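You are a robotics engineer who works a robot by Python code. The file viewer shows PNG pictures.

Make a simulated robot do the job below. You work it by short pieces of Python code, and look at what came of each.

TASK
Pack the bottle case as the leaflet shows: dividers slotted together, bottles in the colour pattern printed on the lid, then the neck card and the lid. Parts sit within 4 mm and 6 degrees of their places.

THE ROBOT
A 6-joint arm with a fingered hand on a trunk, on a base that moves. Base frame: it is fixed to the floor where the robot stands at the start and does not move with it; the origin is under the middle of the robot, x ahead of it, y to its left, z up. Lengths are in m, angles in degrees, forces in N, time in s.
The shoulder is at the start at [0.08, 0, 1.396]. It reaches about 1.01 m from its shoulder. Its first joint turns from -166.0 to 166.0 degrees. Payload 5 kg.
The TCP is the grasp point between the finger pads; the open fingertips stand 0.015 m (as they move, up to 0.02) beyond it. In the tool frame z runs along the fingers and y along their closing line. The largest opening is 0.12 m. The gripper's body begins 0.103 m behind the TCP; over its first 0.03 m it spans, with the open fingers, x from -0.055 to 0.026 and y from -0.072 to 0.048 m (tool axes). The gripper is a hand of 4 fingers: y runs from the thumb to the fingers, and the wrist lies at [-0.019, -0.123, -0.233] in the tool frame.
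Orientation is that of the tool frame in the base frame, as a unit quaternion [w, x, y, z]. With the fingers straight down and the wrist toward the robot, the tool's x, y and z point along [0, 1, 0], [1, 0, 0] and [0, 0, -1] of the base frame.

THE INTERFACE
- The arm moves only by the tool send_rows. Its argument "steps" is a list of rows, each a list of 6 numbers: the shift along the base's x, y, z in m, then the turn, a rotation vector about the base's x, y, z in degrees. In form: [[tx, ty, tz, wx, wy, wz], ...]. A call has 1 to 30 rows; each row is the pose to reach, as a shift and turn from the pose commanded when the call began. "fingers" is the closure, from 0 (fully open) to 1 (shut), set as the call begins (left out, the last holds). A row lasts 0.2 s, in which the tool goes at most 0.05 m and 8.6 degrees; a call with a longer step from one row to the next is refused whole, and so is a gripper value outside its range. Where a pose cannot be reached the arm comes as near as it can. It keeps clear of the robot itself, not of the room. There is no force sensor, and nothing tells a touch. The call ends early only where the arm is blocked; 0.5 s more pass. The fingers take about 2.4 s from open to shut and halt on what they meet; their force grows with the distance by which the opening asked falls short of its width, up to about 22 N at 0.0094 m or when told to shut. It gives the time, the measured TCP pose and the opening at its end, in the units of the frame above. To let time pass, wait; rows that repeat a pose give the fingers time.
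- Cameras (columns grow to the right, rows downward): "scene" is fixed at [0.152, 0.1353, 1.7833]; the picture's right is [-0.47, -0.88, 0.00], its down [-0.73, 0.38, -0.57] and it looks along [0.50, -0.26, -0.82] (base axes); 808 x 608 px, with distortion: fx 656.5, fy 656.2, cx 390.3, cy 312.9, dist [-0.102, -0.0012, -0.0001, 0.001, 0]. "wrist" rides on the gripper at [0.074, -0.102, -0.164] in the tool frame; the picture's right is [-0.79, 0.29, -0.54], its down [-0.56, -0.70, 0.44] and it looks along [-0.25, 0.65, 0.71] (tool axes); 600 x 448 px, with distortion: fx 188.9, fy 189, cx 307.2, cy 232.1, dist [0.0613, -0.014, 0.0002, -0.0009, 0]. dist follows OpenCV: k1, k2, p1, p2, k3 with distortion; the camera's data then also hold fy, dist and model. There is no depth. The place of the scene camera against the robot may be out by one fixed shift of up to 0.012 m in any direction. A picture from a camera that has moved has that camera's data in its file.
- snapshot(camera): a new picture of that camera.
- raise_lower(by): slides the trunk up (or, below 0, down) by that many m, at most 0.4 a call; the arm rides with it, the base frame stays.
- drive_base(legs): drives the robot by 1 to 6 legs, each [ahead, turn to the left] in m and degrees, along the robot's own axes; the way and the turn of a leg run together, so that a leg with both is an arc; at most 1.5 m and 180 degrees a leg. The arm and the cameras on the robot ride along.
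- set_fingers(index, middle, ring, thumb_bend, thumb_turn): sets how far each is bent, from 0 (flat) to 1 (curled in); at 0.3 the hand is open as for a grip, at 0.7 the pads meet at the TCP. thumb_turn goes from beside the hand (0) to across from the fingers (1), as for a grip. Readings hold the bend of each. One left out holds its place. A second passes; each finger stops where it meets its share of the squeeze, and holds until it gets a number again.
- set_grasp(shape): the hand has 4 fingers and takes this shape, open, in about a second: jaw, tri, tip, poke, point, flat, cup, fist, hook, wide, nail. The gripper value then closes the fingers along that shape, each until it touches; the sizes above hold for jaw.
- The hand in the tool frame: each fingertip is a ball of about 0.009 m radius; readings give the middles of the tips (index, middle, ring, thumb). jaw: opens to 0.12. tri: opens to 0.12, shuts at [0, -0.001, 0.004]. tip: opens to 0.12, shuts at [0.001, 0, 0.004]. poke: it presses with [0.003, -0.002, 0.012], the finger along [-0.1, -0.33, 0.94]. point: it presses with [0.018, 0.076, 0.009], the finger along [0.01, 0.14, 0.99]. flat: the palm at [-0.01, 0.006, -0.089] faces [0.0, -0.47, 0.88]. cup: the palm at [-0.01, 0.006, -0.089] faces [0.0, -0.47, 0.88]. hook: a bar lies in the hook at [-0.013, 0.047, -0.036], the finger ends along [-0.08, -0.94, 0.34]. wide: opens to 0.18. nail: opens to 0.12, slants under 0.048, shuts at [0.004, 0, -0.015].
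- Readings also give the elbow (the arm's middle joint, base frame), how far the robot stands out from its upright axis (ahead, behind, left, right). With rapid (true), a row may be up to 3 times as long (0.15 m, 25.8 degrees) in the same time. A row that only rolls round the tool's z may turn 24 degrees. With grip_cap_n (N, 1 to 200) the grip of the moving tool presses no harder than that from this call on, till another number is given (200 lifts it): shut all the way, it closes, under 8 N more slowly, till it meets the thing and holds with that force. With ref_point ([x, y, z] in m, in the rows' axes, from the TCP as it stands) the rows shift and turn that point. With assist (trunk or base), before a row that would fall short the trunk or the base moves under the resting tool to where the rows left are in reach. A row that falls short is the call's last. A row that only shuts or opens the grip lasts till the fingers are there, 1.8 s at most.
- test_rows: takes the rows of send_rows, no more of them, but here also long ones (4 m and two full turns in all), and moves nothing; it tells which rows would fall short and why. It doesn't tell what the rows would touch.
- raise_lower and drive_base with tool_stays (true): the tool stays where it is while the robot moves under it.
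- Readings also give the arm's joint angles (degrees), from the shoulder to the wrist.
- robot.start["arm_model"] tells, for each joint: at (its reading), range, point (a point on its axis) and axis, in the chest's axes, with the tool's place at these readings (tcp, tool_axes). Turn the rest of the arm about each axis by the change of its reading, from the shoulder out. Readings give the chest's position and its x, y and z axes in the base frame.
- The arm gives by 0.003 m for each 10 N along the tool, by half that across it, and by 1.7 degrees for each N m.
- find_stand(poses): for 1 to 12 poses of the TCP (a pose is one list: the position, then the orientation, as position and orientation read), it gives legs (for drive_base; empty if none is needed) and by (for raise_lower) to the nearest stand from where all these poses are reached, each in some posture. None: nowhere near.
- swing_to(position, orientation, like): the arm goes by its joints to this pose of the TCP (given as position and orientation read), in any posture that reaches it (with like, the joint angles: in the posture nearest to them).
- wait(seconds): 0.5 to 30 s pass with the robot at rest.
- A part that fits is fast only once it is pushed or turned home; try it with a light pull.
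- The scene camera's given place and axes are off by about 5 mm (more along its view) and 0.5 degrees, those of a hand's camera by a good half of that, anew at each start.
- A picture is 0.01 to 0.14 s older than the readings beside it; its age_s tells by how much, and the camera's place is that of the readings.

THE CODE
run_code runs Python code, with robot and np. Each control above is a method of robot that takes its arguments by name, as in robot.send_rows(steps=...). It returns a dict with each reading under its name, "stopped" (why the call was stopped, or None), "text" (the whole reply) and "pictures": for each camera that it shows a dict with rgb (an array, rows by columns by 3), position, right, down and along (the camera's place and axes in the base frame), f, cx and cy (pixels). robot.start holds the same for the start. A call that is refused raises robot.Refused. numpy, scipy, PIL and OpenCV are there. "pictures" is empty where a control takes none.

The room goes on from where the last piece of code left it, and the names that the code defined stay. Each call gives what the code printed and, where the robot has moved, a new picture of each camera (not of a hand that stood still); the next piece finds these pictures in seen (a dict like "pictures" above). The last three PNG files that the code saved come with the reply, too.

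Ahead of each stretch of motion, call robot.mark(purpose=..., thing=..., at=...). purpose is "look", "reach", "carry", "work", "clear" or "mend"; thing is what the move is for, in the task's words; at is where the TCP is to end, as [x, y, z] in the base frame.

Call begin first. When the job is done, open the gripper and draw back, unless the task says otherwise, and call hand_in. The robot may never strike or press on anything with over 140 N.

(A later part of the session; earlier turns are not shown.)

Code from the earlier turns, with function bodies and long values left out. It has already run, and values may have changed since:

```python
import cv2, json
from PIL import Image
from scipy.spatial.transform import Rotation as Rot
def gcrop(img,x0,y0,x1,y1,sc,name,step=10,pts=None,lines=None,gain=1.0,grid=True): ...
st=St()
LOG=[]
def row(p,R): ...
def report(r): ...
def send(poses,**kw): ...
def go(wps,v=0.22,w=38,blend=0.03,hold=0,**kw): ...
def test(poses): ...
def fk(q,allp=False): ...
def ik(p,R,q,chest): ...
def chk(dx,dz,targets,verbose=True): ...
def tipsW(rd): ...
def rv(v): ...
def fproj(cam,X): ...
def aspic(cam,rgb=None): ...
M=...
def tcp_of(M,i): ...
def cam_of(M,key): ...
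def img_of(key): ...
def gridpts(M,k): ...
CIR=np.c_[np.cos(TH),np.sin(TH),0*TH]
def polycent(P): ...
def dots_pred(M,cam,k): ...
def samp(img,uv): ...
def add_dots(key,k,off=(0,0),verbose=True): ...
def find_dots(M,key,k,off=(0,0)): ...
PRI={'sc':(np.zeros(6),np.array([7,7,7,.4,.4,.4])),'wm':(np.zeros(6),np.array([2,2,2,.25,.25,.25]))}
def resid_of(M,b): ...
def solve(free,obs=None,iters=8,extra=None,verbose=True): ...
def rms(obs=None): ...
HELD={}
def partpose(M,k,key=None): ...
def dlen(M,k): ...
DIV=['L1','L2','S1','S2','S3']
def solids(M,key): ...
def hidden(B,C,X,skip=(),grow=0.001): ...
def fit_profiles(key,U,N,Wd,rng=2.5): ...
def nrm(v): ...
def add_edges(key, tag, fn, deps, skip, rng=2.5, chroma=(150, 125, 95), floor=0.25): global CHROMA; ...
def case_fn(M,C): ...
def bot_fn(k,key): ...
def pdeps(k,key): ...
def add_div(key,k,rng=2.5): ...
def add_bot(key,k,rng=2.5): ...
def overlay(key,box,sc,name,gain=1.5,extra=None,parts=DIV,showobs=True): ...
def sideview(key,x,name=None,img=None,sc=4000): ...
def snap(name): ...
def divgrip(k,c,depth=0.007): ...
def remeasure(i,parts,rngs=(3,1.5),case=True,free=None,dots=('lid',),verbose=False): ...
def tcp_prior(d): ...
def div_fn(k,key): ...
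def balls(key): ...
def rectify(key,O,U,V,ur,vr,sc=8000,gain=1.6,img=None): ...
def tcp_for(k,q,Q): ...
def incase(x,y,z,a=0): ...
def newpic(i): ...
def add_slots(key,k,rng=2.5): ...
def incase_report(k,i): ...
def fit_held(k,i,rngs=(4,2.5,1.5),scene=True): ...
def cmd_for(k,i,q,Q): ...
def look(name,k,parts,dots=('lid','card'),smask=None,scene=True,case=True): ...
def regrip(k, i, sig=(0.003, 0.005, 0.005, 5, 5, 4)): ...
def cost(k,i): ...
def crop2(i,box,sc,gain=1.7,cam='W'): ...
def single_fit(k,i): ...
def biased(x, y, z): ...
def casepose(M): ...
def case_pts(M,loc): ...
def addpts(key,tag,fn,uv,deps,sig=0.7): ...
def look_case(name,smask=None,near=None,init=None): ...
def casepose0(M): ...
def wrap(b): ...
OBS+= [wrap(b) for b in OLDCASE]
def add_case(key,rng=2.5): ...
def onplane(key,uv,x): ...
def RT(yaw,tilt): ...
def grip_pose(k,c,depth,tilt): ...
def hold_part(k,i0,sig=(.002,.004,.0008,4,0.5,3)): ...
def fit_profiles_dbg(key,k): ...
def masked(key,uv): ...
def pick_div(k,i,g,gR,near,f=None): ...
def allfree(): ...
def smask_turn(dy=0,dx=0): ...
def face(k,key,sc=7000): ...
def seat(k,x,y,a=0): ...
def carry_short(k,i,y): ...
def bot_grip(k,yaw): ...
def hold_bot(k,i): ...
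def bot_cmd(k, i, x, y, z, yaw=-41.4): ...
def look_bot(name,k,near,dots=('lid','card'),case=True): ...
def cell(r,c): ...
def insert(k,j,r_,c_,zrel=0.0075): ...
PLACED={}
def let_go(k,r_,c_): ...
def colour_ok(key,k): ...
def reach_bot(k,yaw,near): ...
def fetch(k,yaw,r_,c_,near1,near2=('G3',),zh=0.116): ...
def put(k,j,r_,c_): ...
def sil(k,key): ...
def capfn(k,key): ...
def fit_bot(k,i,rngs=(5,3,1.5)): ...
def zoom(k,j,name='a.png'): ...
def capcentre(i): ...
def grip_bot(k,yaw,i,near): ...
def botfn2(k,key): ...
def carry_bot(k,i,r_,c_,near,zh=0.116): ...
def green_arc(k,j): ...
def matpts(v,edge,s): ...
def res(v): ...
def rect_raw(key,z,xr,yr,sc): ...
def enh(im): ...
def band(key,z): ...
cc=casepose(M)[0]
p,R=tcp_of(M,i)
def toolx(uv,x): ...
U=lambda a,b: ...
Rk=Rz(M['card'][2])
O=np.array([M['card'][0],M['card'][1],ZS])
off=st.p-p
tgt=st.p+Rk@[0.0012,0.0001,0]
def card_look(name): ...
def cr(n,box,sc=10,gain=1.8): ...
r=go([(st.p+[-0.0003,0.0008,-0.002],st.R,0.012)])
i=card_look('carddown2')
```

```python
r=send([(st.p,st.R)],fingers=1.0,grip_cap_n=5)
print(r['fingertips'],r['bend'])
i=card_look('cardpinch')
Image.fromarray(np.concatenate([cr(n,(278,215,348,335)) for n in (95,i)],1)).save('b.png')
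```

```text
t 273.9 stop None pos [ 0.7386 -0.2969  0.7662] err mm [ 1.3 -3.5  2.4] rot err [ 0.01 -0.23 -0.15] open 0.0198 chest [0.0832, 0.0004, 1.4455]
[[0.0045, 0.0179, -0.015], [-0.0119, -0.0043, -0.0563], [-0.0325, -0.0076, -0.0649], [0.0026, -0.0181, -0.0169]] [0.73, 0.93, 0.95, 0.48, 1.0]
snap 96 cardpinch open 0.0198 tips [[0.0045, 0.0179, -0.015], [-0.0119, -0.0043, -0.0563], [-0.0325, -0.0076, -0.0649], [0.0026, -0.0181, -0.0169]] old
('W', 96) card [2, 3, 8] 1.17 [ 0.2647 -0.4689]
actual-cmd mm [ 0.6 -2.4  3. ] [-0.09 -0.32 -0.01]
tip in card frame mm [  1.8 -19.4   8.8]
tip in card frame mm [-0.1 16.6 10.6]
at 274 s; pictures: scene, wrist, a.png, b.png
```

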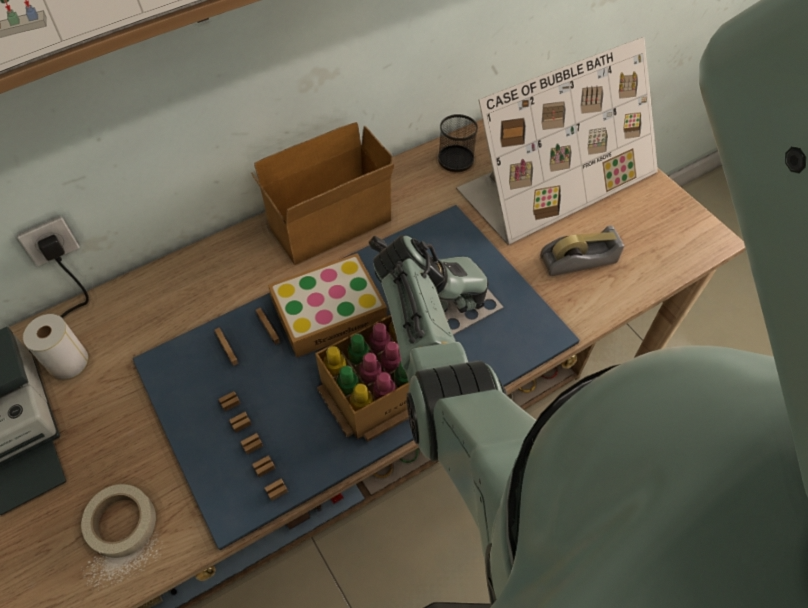

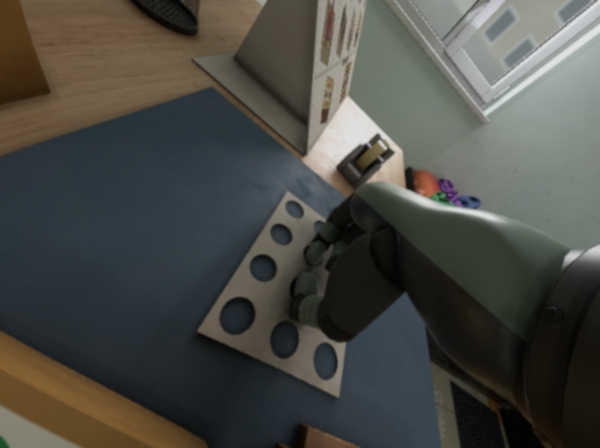

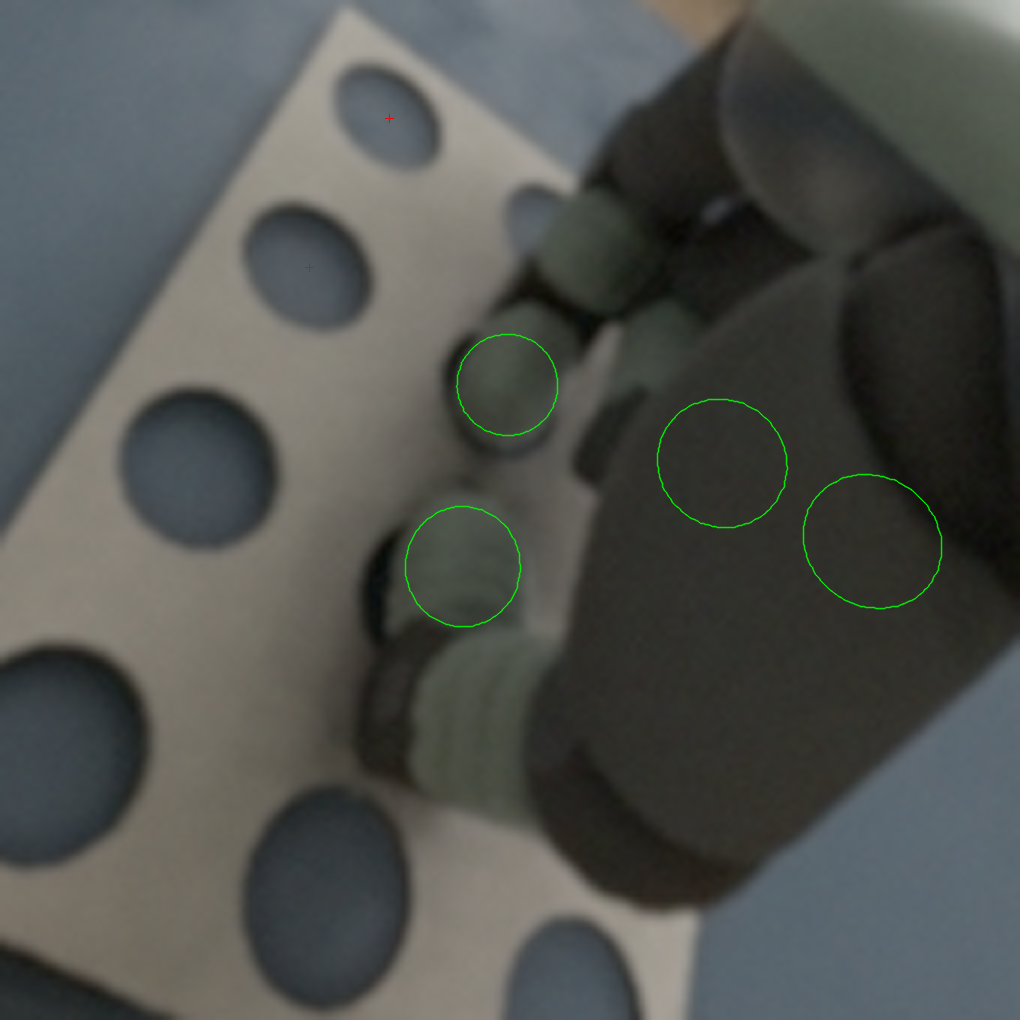

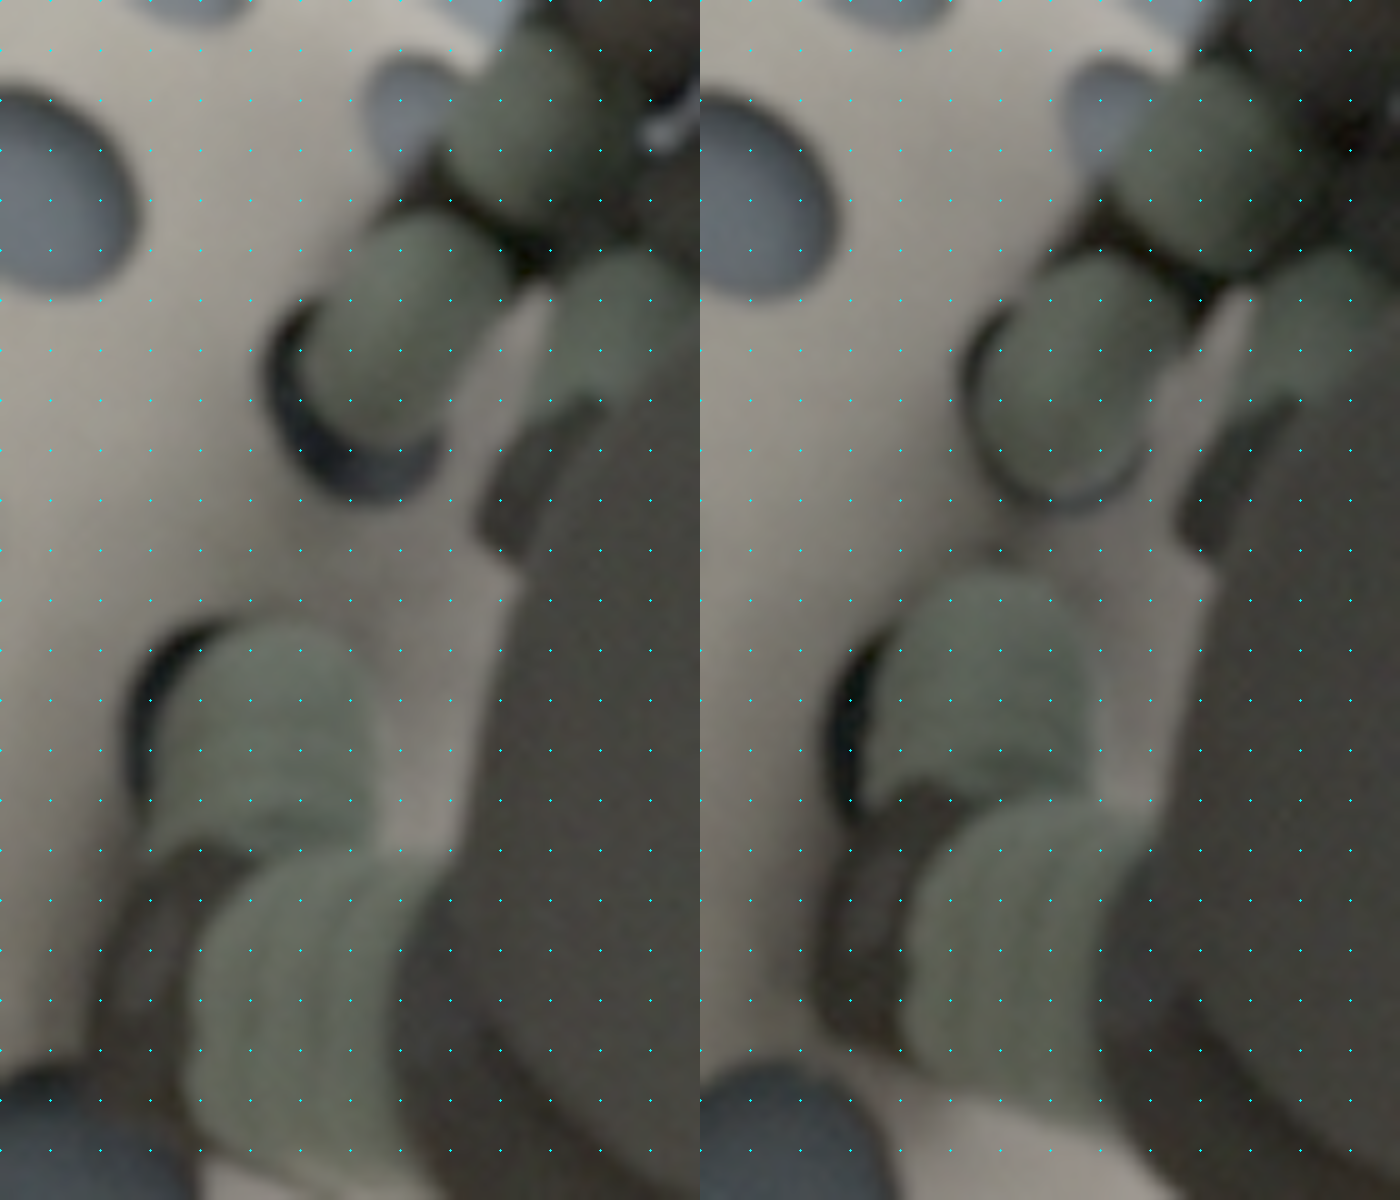

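```python
q=st.p+[0.0003,-0.0008,0.0025]
r=send([(q,st.R)]*5)
print(r['fingertips'],r['bend'])
i=card_look('cardpinch2')
Image.fromarray(np.concatenate([cr(n,(278,215,348,335)) for n in (96,i)],1)).save('b.png')
```

```text
t 275.6 stop None pos [ 0.7362 -0.2949  0.7649] err mm [-1.4 -0.7 -1.4] rot err [ 0.   -0.11 -0.04] open 0.0096 chest [0.0831, -0.0016, 1.4455]
[[0.0049, 0.0128, -0.0142], [-0.0106, -0.0032, -0.0668], [-0.033, -0.0074, -0.0763], [0.0034, -0.0167, -0.0169]] [0.74, 0.99, 1.0, 0.48, 1.0]
snap 97 cardpinch2 open 0.0096 tips [[0.0049, 0.0128, -0.0142], [-0.0106, -0.0032, -0.0668], [-0.033, -0.0074, -0.0763], [0.0034, -0.0167, -0.0169]] old
('W', 97) card [0, 1, 2, 3] 1.19 [0.5473 3.3389]
actual-cmd mm [ 0.1 -3.4 -0.5] [-0.03 -0.15 -0.56]
tip in card frame mm [  1.8 -16.1   7. ]
tip in card frame mm [ 0.6 13.4  9.7]
at 276 s; pictures: scene, wrist, a.png, b.png
```

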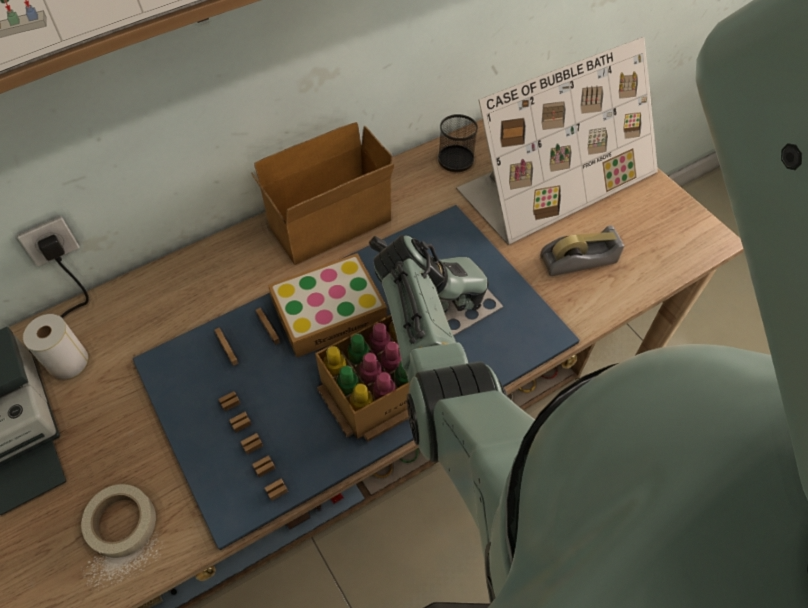

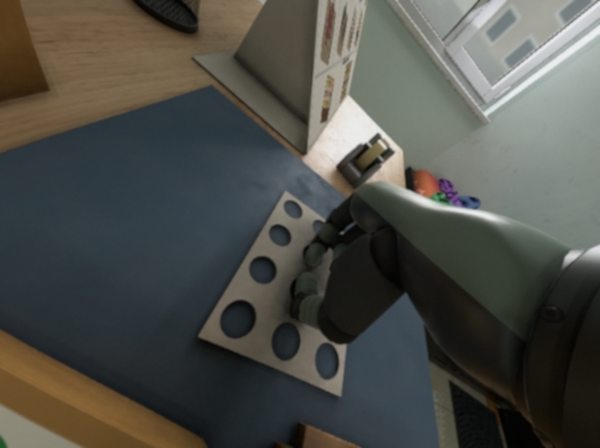

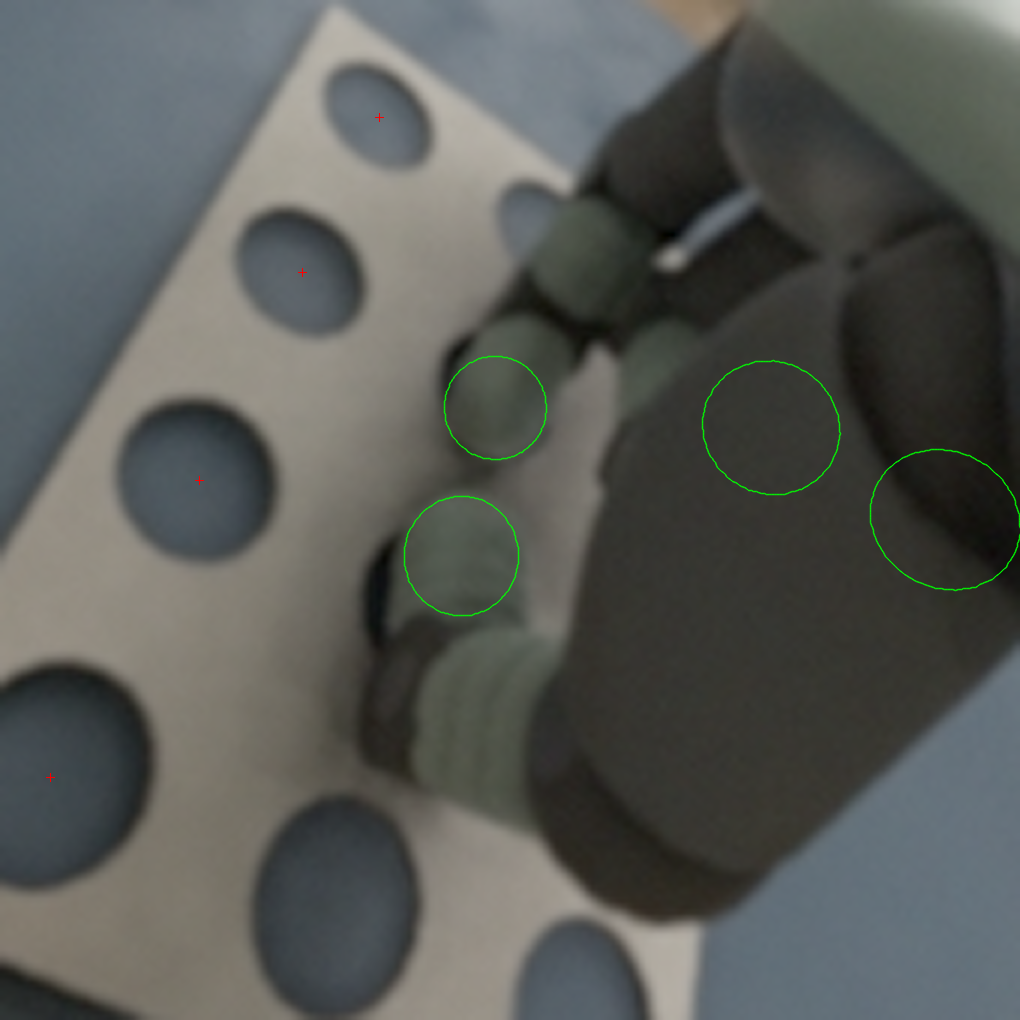

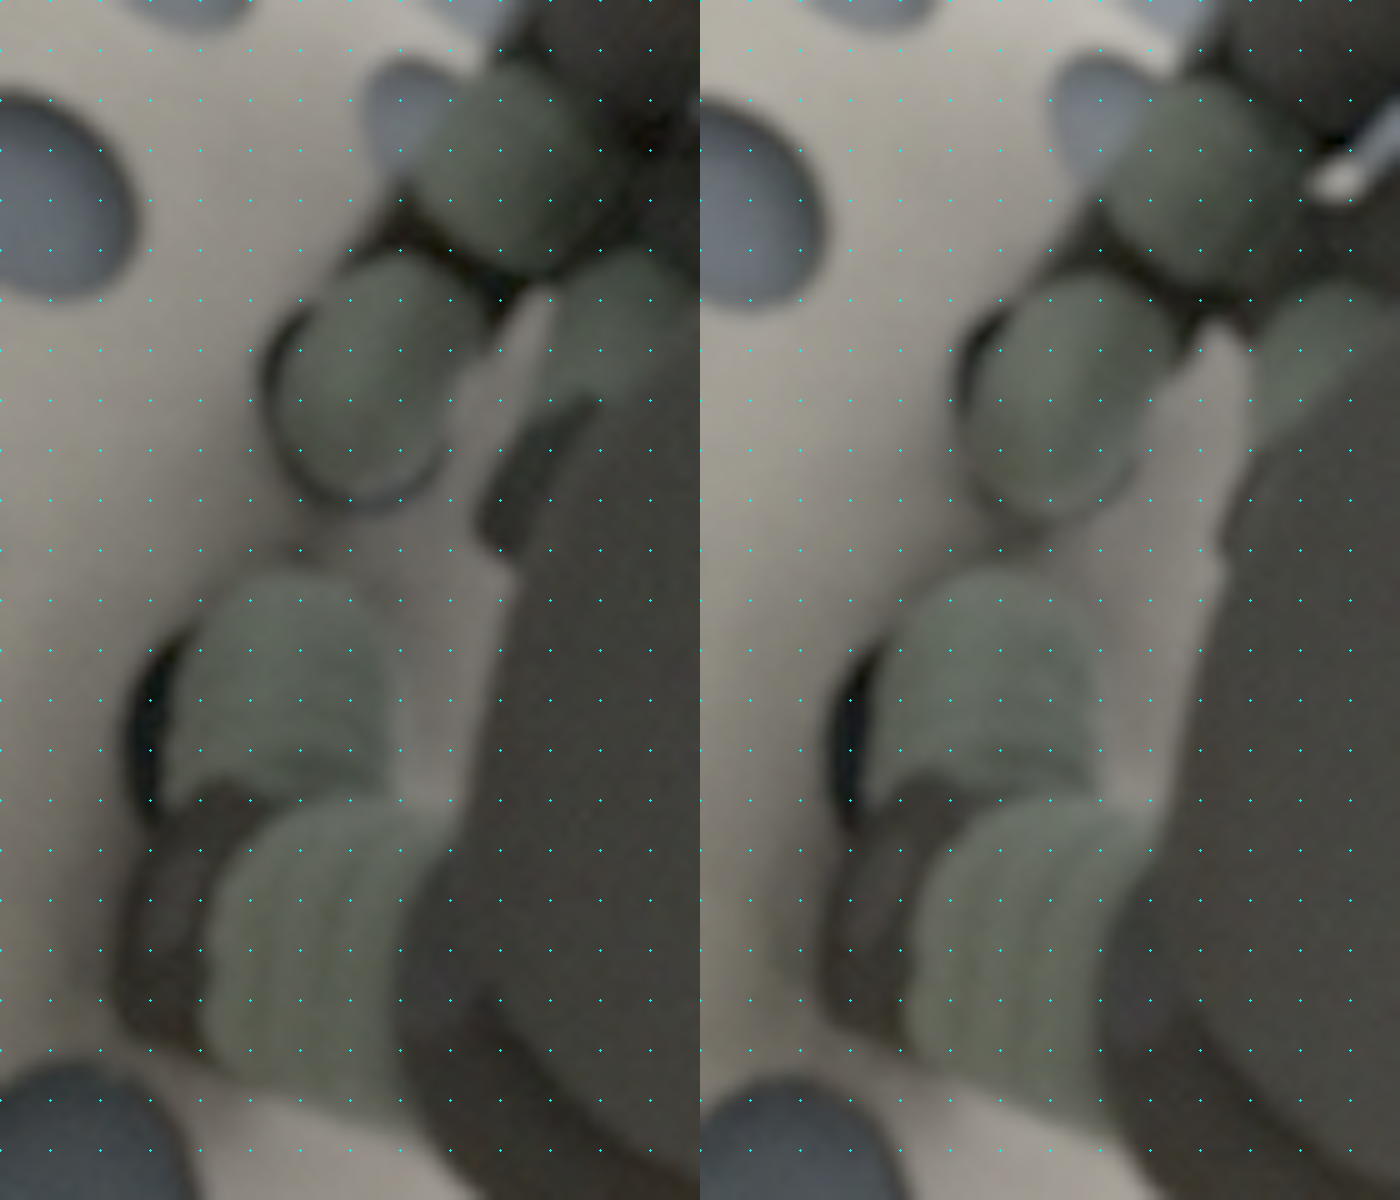

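```python
robot.mark(purpose="carry",thing="neck card",at=[cc[0]-0.004,cc[1],0.882])
a=st.p.copy()
r=send([(a+[0,0,z],st.R) for z in (0.004,0.012,0.020,0.028,0.034)])
print(r['fingertips'],r['bend'])
i=snap('cardlift');newpic(i)
Image.fromarray(np.concatenate([cr(n,(185,180,365,405),4,1.5) for n in (97,i)],1)).save('b.png')
gcrop(LOG[i]['S']['rgb'],380,230,520,370,7,'c.png',gain=1.4,grid=False)
```

```text
t 277.1 stop None pos [ 0.7372 -0.2945  0.7998] err mm [-0.4 -0.3 -0.5] rot err [ 0.12 -0.11 -0.04] open 0.0094 chest [0.0832, -0.0016, 1.4455]
[[0.0049, 0.0128, -0.0142], [-0.0106, -0.0032, -0.0668], [-0.0329, -0.0058, -0.0761], [0.0043, -0.0169, -0.0171]] [0.74, 1.0, 1.0, 0.48, 1.0]
snap 98 cardlift open 0.0094 tips [[0.0049, 0.0128, -0.0142], [-0.0106, -0.0032, -0.0668], [-0.0329, -0.0058, -0.0761], [0.0043, -0.0169, -0.0171]] old
at 277 s; pictures: scene, wrist, b.png, c.png
```

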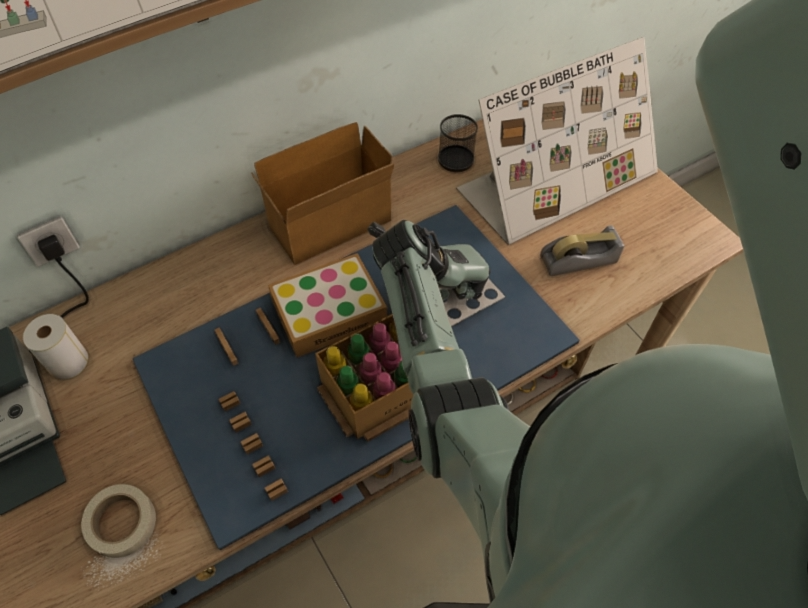

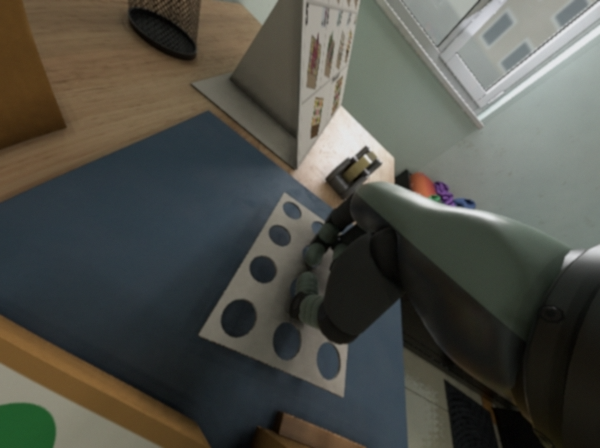

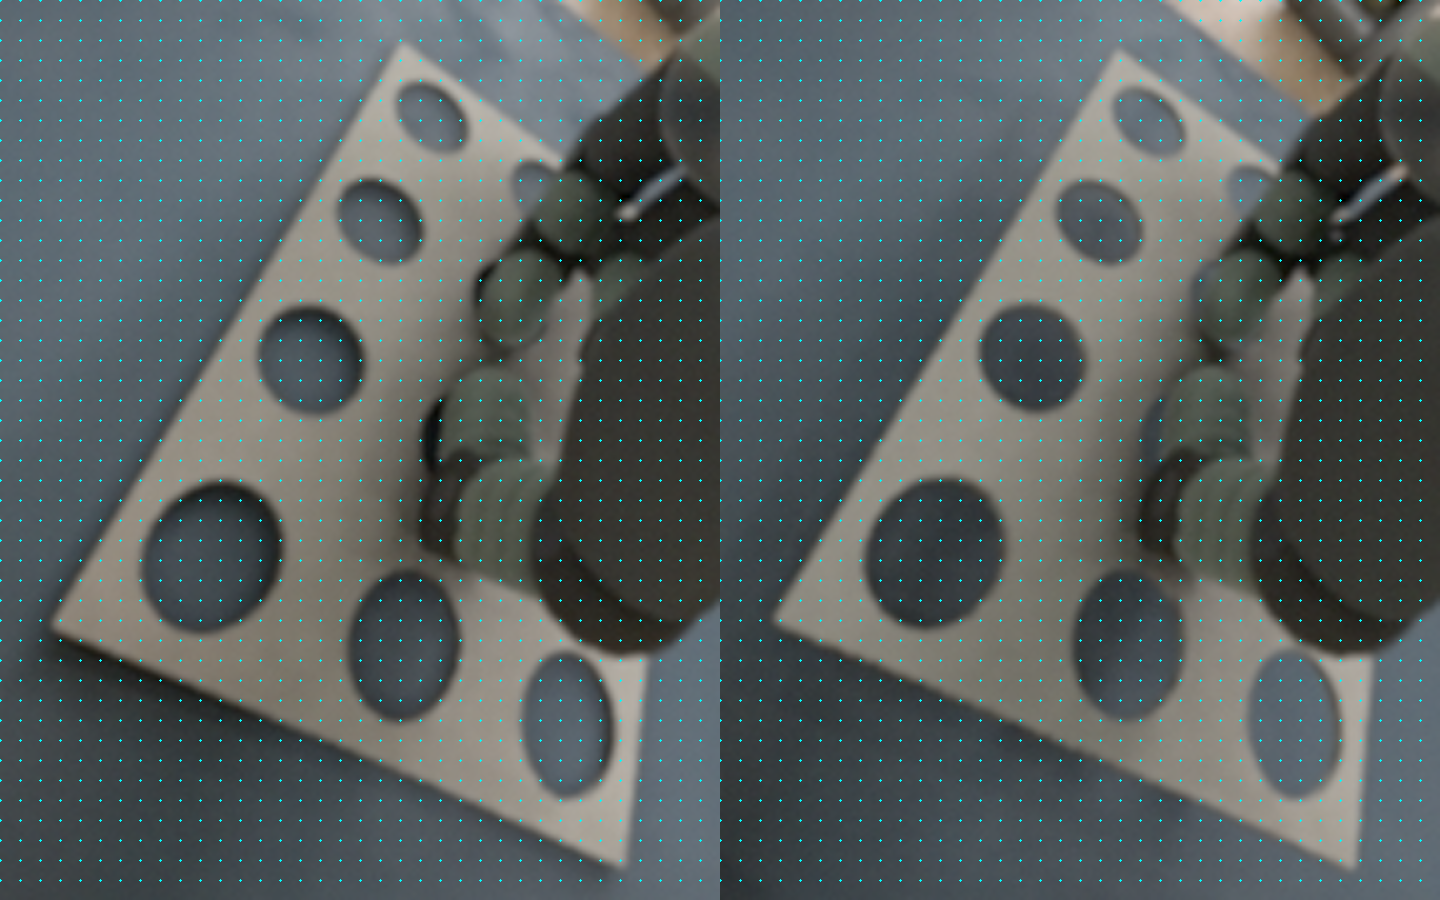

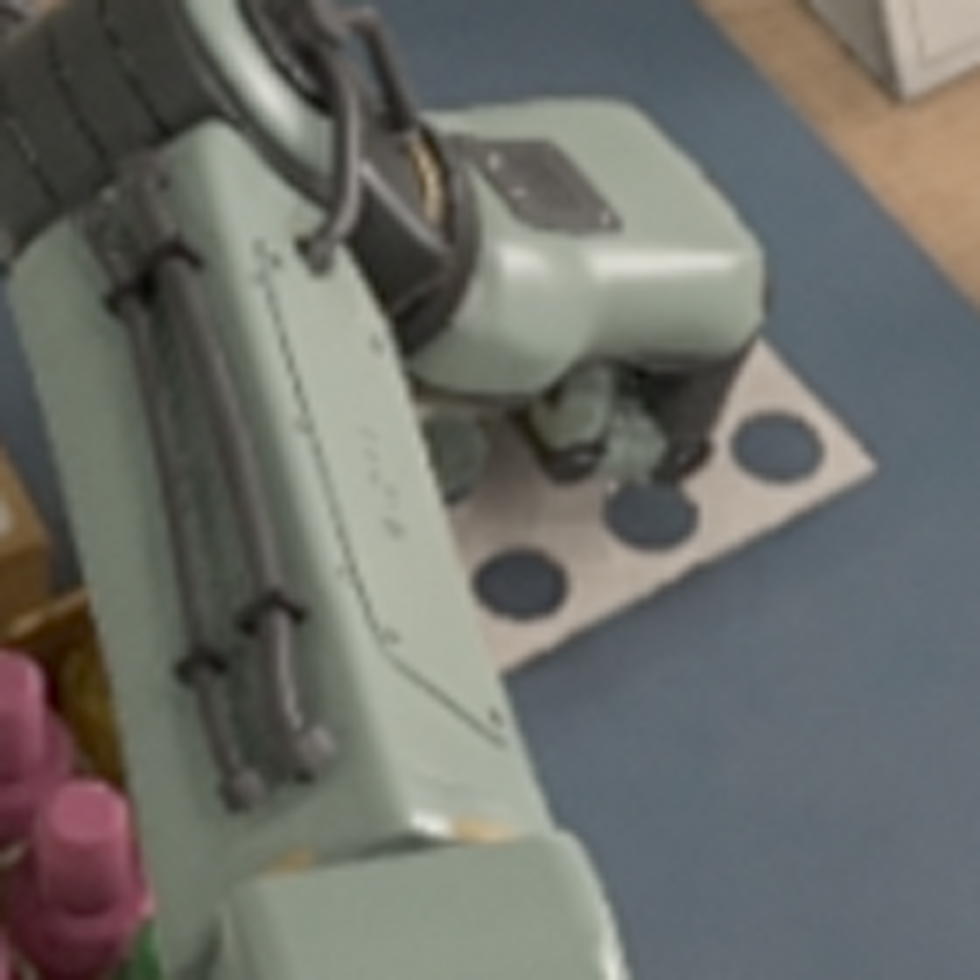

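```python
HANDNAIL=np.array([[600,250],[520,214],[440,200],[385,178],[352,190],[331,210],[318,230],[304,246],[300,262],[296,272],[288,284],[286,312],[292,324],[318,334],[326,344],[346,348],[400,300],[440,360],[540,448],[600,448]])
M['cddim']=np.array([0.0818,0.0610,0.0126]);PRI['cddim']=(M['cddim'].copy(),np.array([.001,.001,.001]))
v=M['card'];M['CD']=np.array([v[0],v[1],v[2],v[3]-M['zm'][0],0,0]);PRI['CD']=(M['CD'].copy(),np.array([.003,.003,2,.003,2,2]))
HOLES=np.array([[0.042*(1-r_),0.063-0.042*c_,0] for r_ in range(3) for c_ in range(4)])
def cardfn(key,which):
    def fn(M,C):
        p,R=partpose(M,'CD',key);hl,hw,hr=M['cddim'];A=[];T=[]
        if which=='out':
            for sg in (1,-1):
                for y in np.linspace(-0.074,0.074,13): A.append([sg*hw,y,0]);T.append([0,1,0])
                for x in np.linspace(-0.053,0.053,10): A.append([x,sg*hl,0]);T.append([1,0,0])
        else:
            for c in HOLES:
                for a in np.radians(np.arange(15,360,30)): A.append(c+[hr*np.cos(a),hr*np.sin(a),0]);T.append([-np.sin(a),np.cos(a),0])
        A=np.array(A)@R.T+p;return A,A,np.array(T,float)@R.T
    return fn
def add_card(key,rng,holes=True):
    for w in ('out','holes')[:1+holes]: add_edges(key,'CD'+w,cardfn(key,w),pdeps('CD',key)+['cddim'],('case',)+tuple(PLACED)+tuple(DIV),rng,floor=0.3)
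def card_lines(key):
    p,R=partpose(M,'CD',key);hl,hw,hr=M['cddim'];c=np.r_[CIR,CIR[:1]]
    return [np.array([[hw,hl,0],[hw,-hl,0],[-hw,-hl,0],[-hw,hl,0],[hw,hl,0]])@R.T+p]+[(c*hr+h_)@R.T+p for h_ in HOLES]
hold_part('CD',96,sig=(.003,.003,.003,4,4,4));HELD['CD'][0]=98
LOG[98]['hand']=HANDNAIL
LOG[98]['Smask']=[[(370,220),(440,235),(472,242),(491,262),(489,285),(480,299),(455,300),(446,304),(456,340),(400,370)]]
for rng in (6,4,2.5,1.5):
    add_card(('W',98),rng)
    if rng<5: add_card(('S',98),rng)
    ob=[b for b in OBS if b['tag'].startswith('CD')]
    solve(['hCD','cddim'],obs=ob,iters=4,verbose=rng==1.5)
rms(ob)
def card_report(i):
    q,Q=partpose(M,'CD',('W',i));p,R=casepose(M);Qc=R.T@Q
    print('card top centre in case frame mm',((q-p)@R*1e3).round(1),'rot deg',np.degrees(Rot.from_matrix(Qc).as_rotvec()).round(2))
card_report(98)
overlay(('W',98),(185,180,365,405),5,'a.png',parts=[],extra=card_lines(('W',98)))
overlay(('S',98),(420,250,520,340),9,'b.png',parts=[],extra=card_lines(('S',98)))
```

```text
hCD [ 0.003  -0.0021 -0.0101  1.8641 -0.7291 -1.5233] +- [0.0001 0.0001 0.0002 0.1646 0.228  0.0695]
cddim [0.0816 0.0606 0.0125] +- [0.0001 0.0001 0.0001]
('W', 98) CDout 29 mean 0.01 rms 0.15
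('W', 98) CDholes 72 mean -0.03 rms 0.22
('S', 98) CDout 12 mean 0.01 rms 0.21
('S', 98) CDholes 21 mean 0.38 rms 0.46
card top centre in case frame mm [  81.3 -198.3   33.6] rot deg [2.08 0.87 1.29]
at 277 s; pictures: a.png, b.png
```

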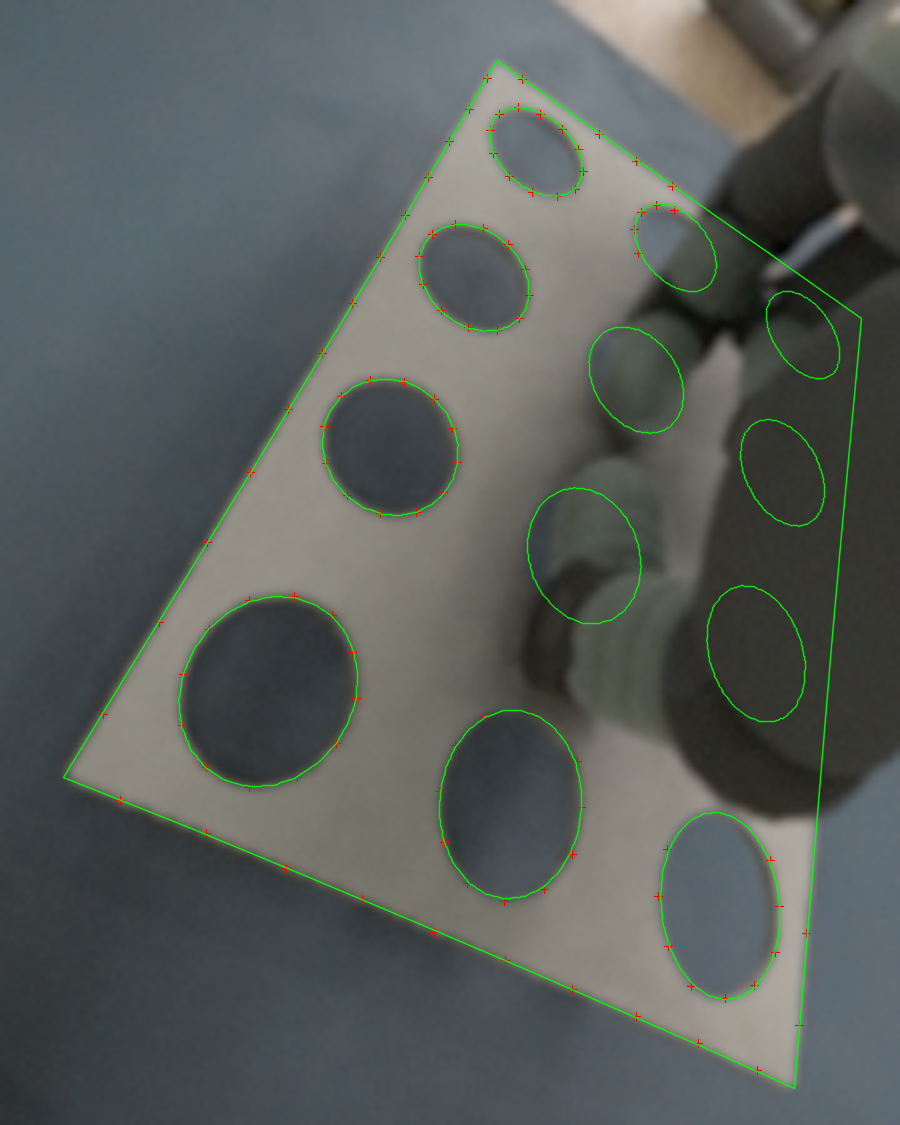

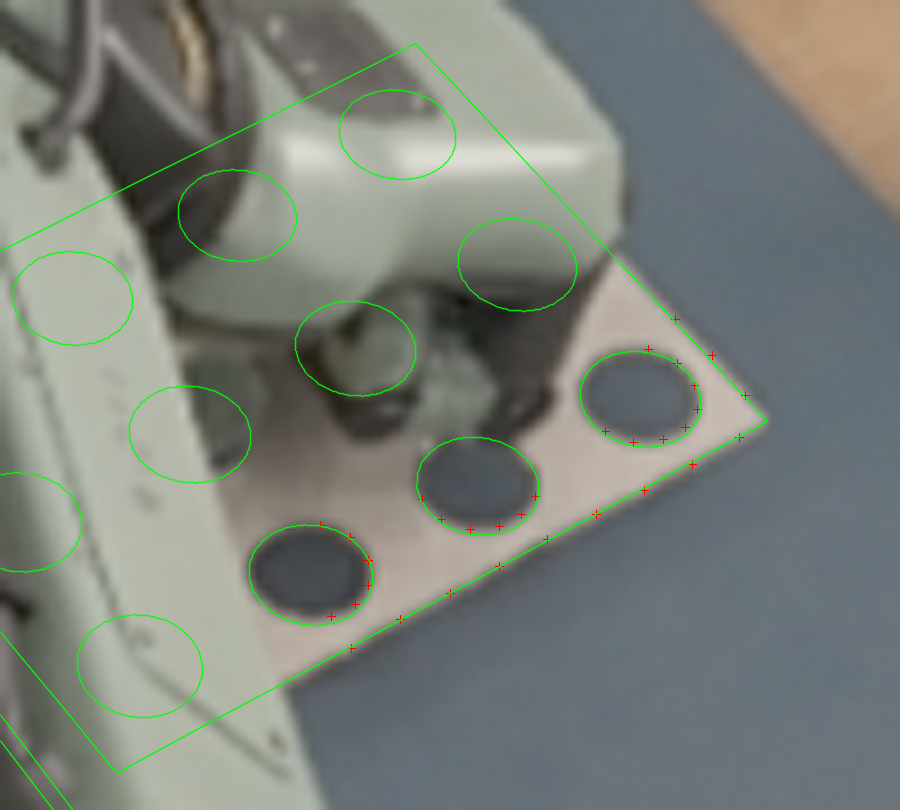

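```python
for n in (86,90,91,92):
    key=('W',n)
    for rng in (2.5,1.5):
        add_case(key,rng);solve([('t',n)],iters=3,verbose=False)
    rms([b for b in OBS if b['key']==key and b['tag']=='case'])
O,Rc=incase(0,0,0.1100)
ims=[rectify(k_,O,-Rc[:,1],Rc[:,0],(-0.09,0.09),(-0.07,0.07),sc=4400,gain=1.6) for k_ in (('W',90),('W',92),('W',86),('S',98))]
for im in ims:
    for r_ in range(3):
        for c_ in range(4):
            cv2.circle(im,(int(round((-HOLES[r_*4+c_,1]+0.09)*4400)),int(round((0.07-HOLES[r_*4+c_,0])*4400))),int(0.0127*4400),(255,255,255),1,cv2.LINE_AA)
Image.fromarray(np.concatenate([np.concatenate(ims[:2],1),np.concatenate(ims[2:],1)],0)).save('a.png')
overlay(('S',98),(305,295,455,445),6,'b.png',parts=[],showobs=False)
```

```text
('W', 86) case 31 mean 0.12 rms 0.35
('W', 90) case 35 mean 0.18 rms 0.33
('W', 91) case 27 mean 0.17 rms 0.39
('W', 92) case 30 mean 0.10 rms 0.32
at 277 s; pictures: a.png, b.png
```

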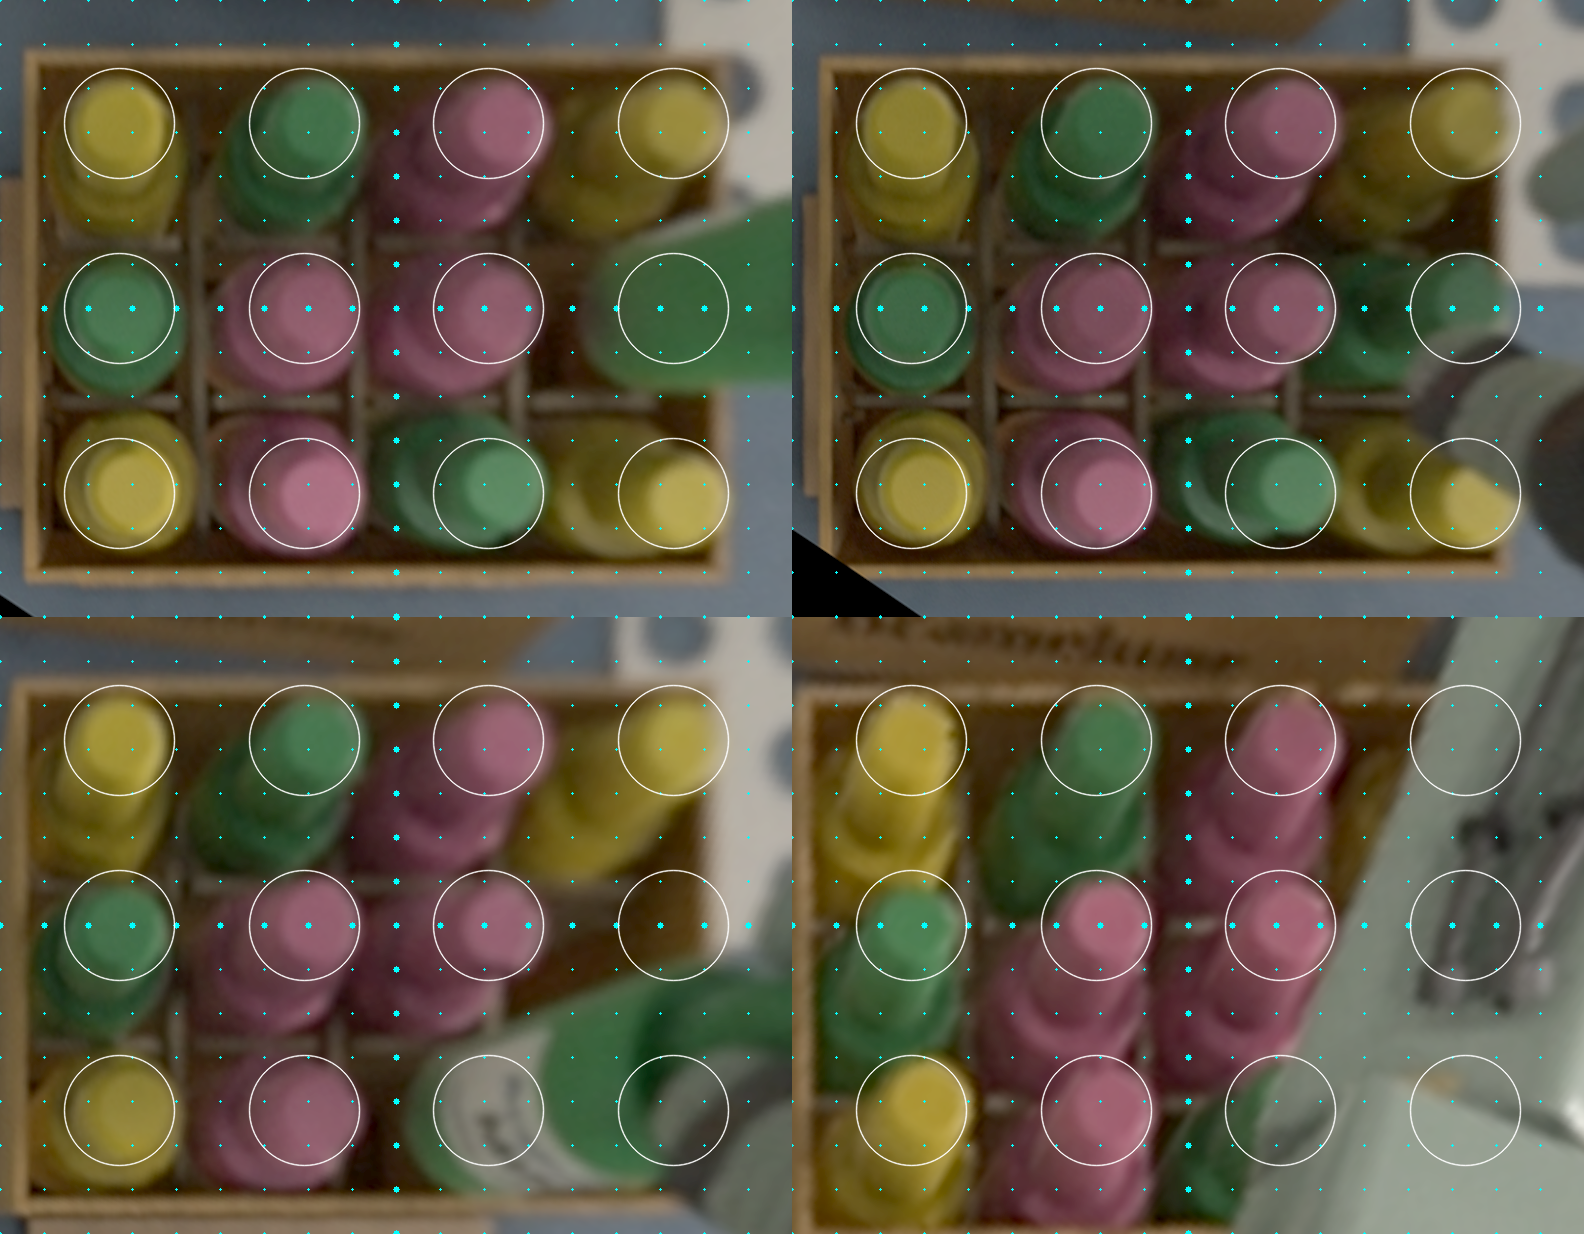

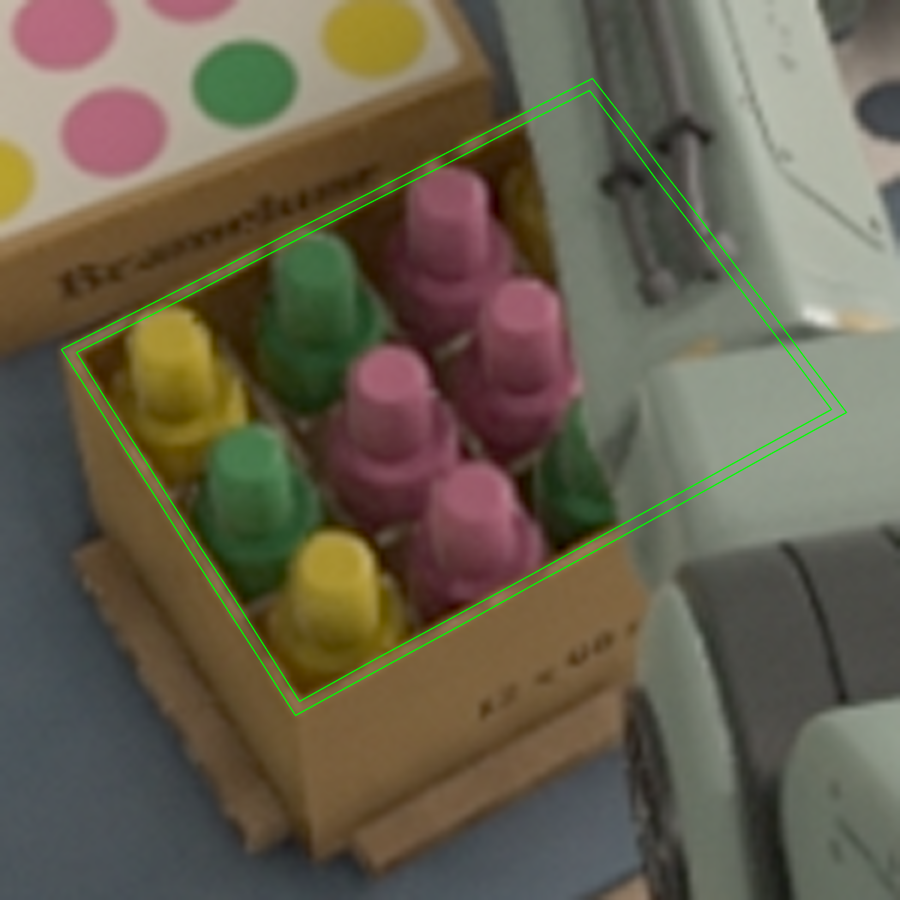

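```python
def rect2(key,O,U,V,ur,vr,sc):
    us=np.arange(ur[0],ur[1],1/sc);vs=np.arange(vr[0],vr[1],1/sc);A,B=np.meshgrid(us,vs)
    X=np.array(O)+A[...,None]*np.array(U)+B[...,None]*np.array(V);Q=fproj(cam_of(M,key),X).astype(np.float32)
    return cv2.remap(img_of(key).astype(np.float32),Q[...,0],Q[...,1],cv2.INTER_CUBIC),us,vs
def find_top(key,c,z=0.1105):
    O,Rc=incase(c[0],c[1],z);im,us,vs=rect2(key,O,Rc[:,0],Rc[:,1],(-0.02,0.02),(-0.02,0.02),4000)
    g=np.log(im.mean(2)+5);gy,gx=np.gradient(cv2.GaussianBlur(g,(0,0),1.5))
    an=np.radians(np.arange(0,360,10));best=None;S=np.zeros((41,41))
    for r in (0.0088,0.0094,0.0100):
        dx=np.round(r*4000*np.cos(an)).astype(int);dy=np.round(r*4000*np.sin(an)).astype(int)
        for a,x,y in zip(an,dx,dy):
            v=-(gx[60+y:101+y,60+x:101+x]*np.cos(a)+gy[60+y:101+y,60+x:101+x]*np.sin(a));S+=np.tanh(v/0.012)
    iy,ix=np.unravel_index(S.argmax(),S.shape)
    return O+Rc[:,0]*us[60+ix]+Rc[:,1]*vs[60+iy],S.max()/108
VIEWS={(r_,c_):[('W',90),('W',92),('W',91),('W',86),('S',98),('S',93),('W',82)] for r_ in range(3) for c_ in range(4)}
CAPS={}
pc,Rc=casepose(M)
for (r_,c_),vs_ in VIEWS.items():
    A=np.zeros((3,3));b=np.zeros(3);used=[]
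    for key in vs_:
        if key[0]=='S' and (c_==3 or (r_,c_)==(2,2)): continue
        if key==('W',86) and ((r_,c_) in ((2,2),(2,3),(1,3))): continue
        if key==('W',82) and ((r_,c_) in ((2,2),(1,3),(0,1),(0,2),(0,3))): continue
        if key[1] in (90,91) and key[0]=='W' and (r_,c_)==(1,3): continue
        X,s=find_top(key,HOLES[r_*4+c_]+[0,-0.0015,0])
        if s<0.35: continue
        d=nrm(X-cam_of(M,key)[0]);Pm=np.eye(3)-np.outer(d,d);A+=Pm;b+=Pm@X;used.append((((X-pc)@Rc-HOLES[r_*4+c_])[:2]*1e3).round(1))
    A[2,2]+=0.05;b[2]+=0.05*(pc[2]+0.1105)
    if used:
        X=np.linalg.solve(A,b);CAPS[r_,c_]=(X-pc)@Rc;print(r_,c_,((CAPS[r_,c_]-HOLES[r_*4+c_])*1e3).round(1),len(used),' '.join(str(u) for u in used))
```

```text
0 0 [ -0.8  -1.2 112.5] 7 [ 0.3 -1.5] [ 0.3 -1.5] [ 0.3 -1.2] [-0.5 -2. ] [ 0.5 -1.2] [ 0.5 -1. ] [-1.2 -2.2]
0 1 [ -0.7  -3.7 113.7] 6 [ 0.8 -5. ] [ 0.5 -5. ] [ 0. -5.] [-0.7 -5.2] [ 2.  -3.5] [ 1.8 -3.5]
0 2 [ -0.1  -5.4 109.9] 6 [-0.2 -5. ] [ 0.3 -5.2] [ 0. -5.] [-1.  -5.2] [-0.5 -5. ] [-0.5 -5.2]
0 3 [ -1.1   0.2 112.8] 4 [-0.2 -1.5] [0.5 3.5] [-0.3 -4.2] [-1.2 -3. ]
1 0 [ -2.3  -1.1 113. ] 7 [-0.7 -1.7] [-3.5  0.3] [-3.5  0.3] [-1.3 -2.2] [-1.  -2.2] [-1.2 -2. ] [-1.  -2.2]
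1 1 [ -0.3  -3.2 112.7] 7 [-0.3 -3.7] [-0.3 -4. ] [-0.3 -4. ] [ 0.5 -4.2] [ 1.  -3.7] [ 1.5 -4. ] [-0.5 -3.5]
1 2 [ -0.8  -2.4 112.9] 7 [-1.  -3.5] [-0.2 -4. ] [-0.5 -4.5] [-0.2 -3.5] [ 0.5 -2.7] [ 0.5 -2.7] [-1.  -3.2]
1 3 [  0.5  -2.  110.5] 1 [ 0.5 -2. ]
code125:7: RuntimeWarning: invalid value encountered in log
  g=np.log(im.mean(2)+5);gy,gx=np.gradient(cv2.GaussianBlur(g,(0,0),1.5))
2 0 [ -0.5  -3.  116.5] 7 [ 0.8 -4.5] [ 0.5 -5. ] [-5.  3.] [ 0.3 -5. ] [ 1.8 -5.2] [ 2.  -5.2] [-0.5 -5.2]
2 1 [ -1.   -4.6 111.3] 7 [-1.  -4.7] [-0.7 -5. ] [-1.  -4.7] [-2.5 -4.2] [-0.2 -5.2] [ 0. -5.] [-1.  -4.7]
2 2 [  1.4  -4.2 110.3] 3 [ 1.5 -4.2] [ 1.5 -4. ] [ 1.2 -4. ]
2 3 [ -3.1  -2.9 108.8] 4 [-1.7 -3. ] [-4.  -1.2] [-3.5  0.3] [-2.2 -3. ]
at 277 s; pictures: none, as the robot has not moved
```

```python
def rim_profile(key,side):
    pc,Rc=casepose(M);H=M['cdim'][2]
    ax,sg=side;nrm_=Rc[:,ax]*sg;tan=Rc[:,1-ax];half=(0.063,0.084)[ax];L=(0.07,0.05)[ax]
    O=pc+[0,0,H]+nrm_*half
    im,us,vs=rect2(key,O,nrm_,tan,(-0.008,0.008),(-L,L),10000)
    return im
rows=[]
keys_=[('W',46),('W',60),('W',61),('W',90),('W',92),('W',86),('W',66),('W',82),('W',38),('W',39),('S',36),('S',81)]
for side in ((1,1),(1,-1)):
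    ims=[]
    for key in keys_:
        im=rim_profile(key,side)[::2];im=(255*(np.clip(im,0,255)/255)**(1/1.7)).astype(np.uint8)[:,20:140].copy()
        for x in (45,75): im[::12,x]=(0,255,255);im[1::12,x]=(0,255,255)
        im[:,-1]=255;cv2.putText(im,key[0]+str(key[1]),(5,15),0,0.5,(255,255,255),1);ims.append(im)
    rows.append(np.concatenate(ims,1))
Image.fromarray(np.concatenate(rows,0)).save('a.png')
```

```text
at 277 s; pictures: a.png
```

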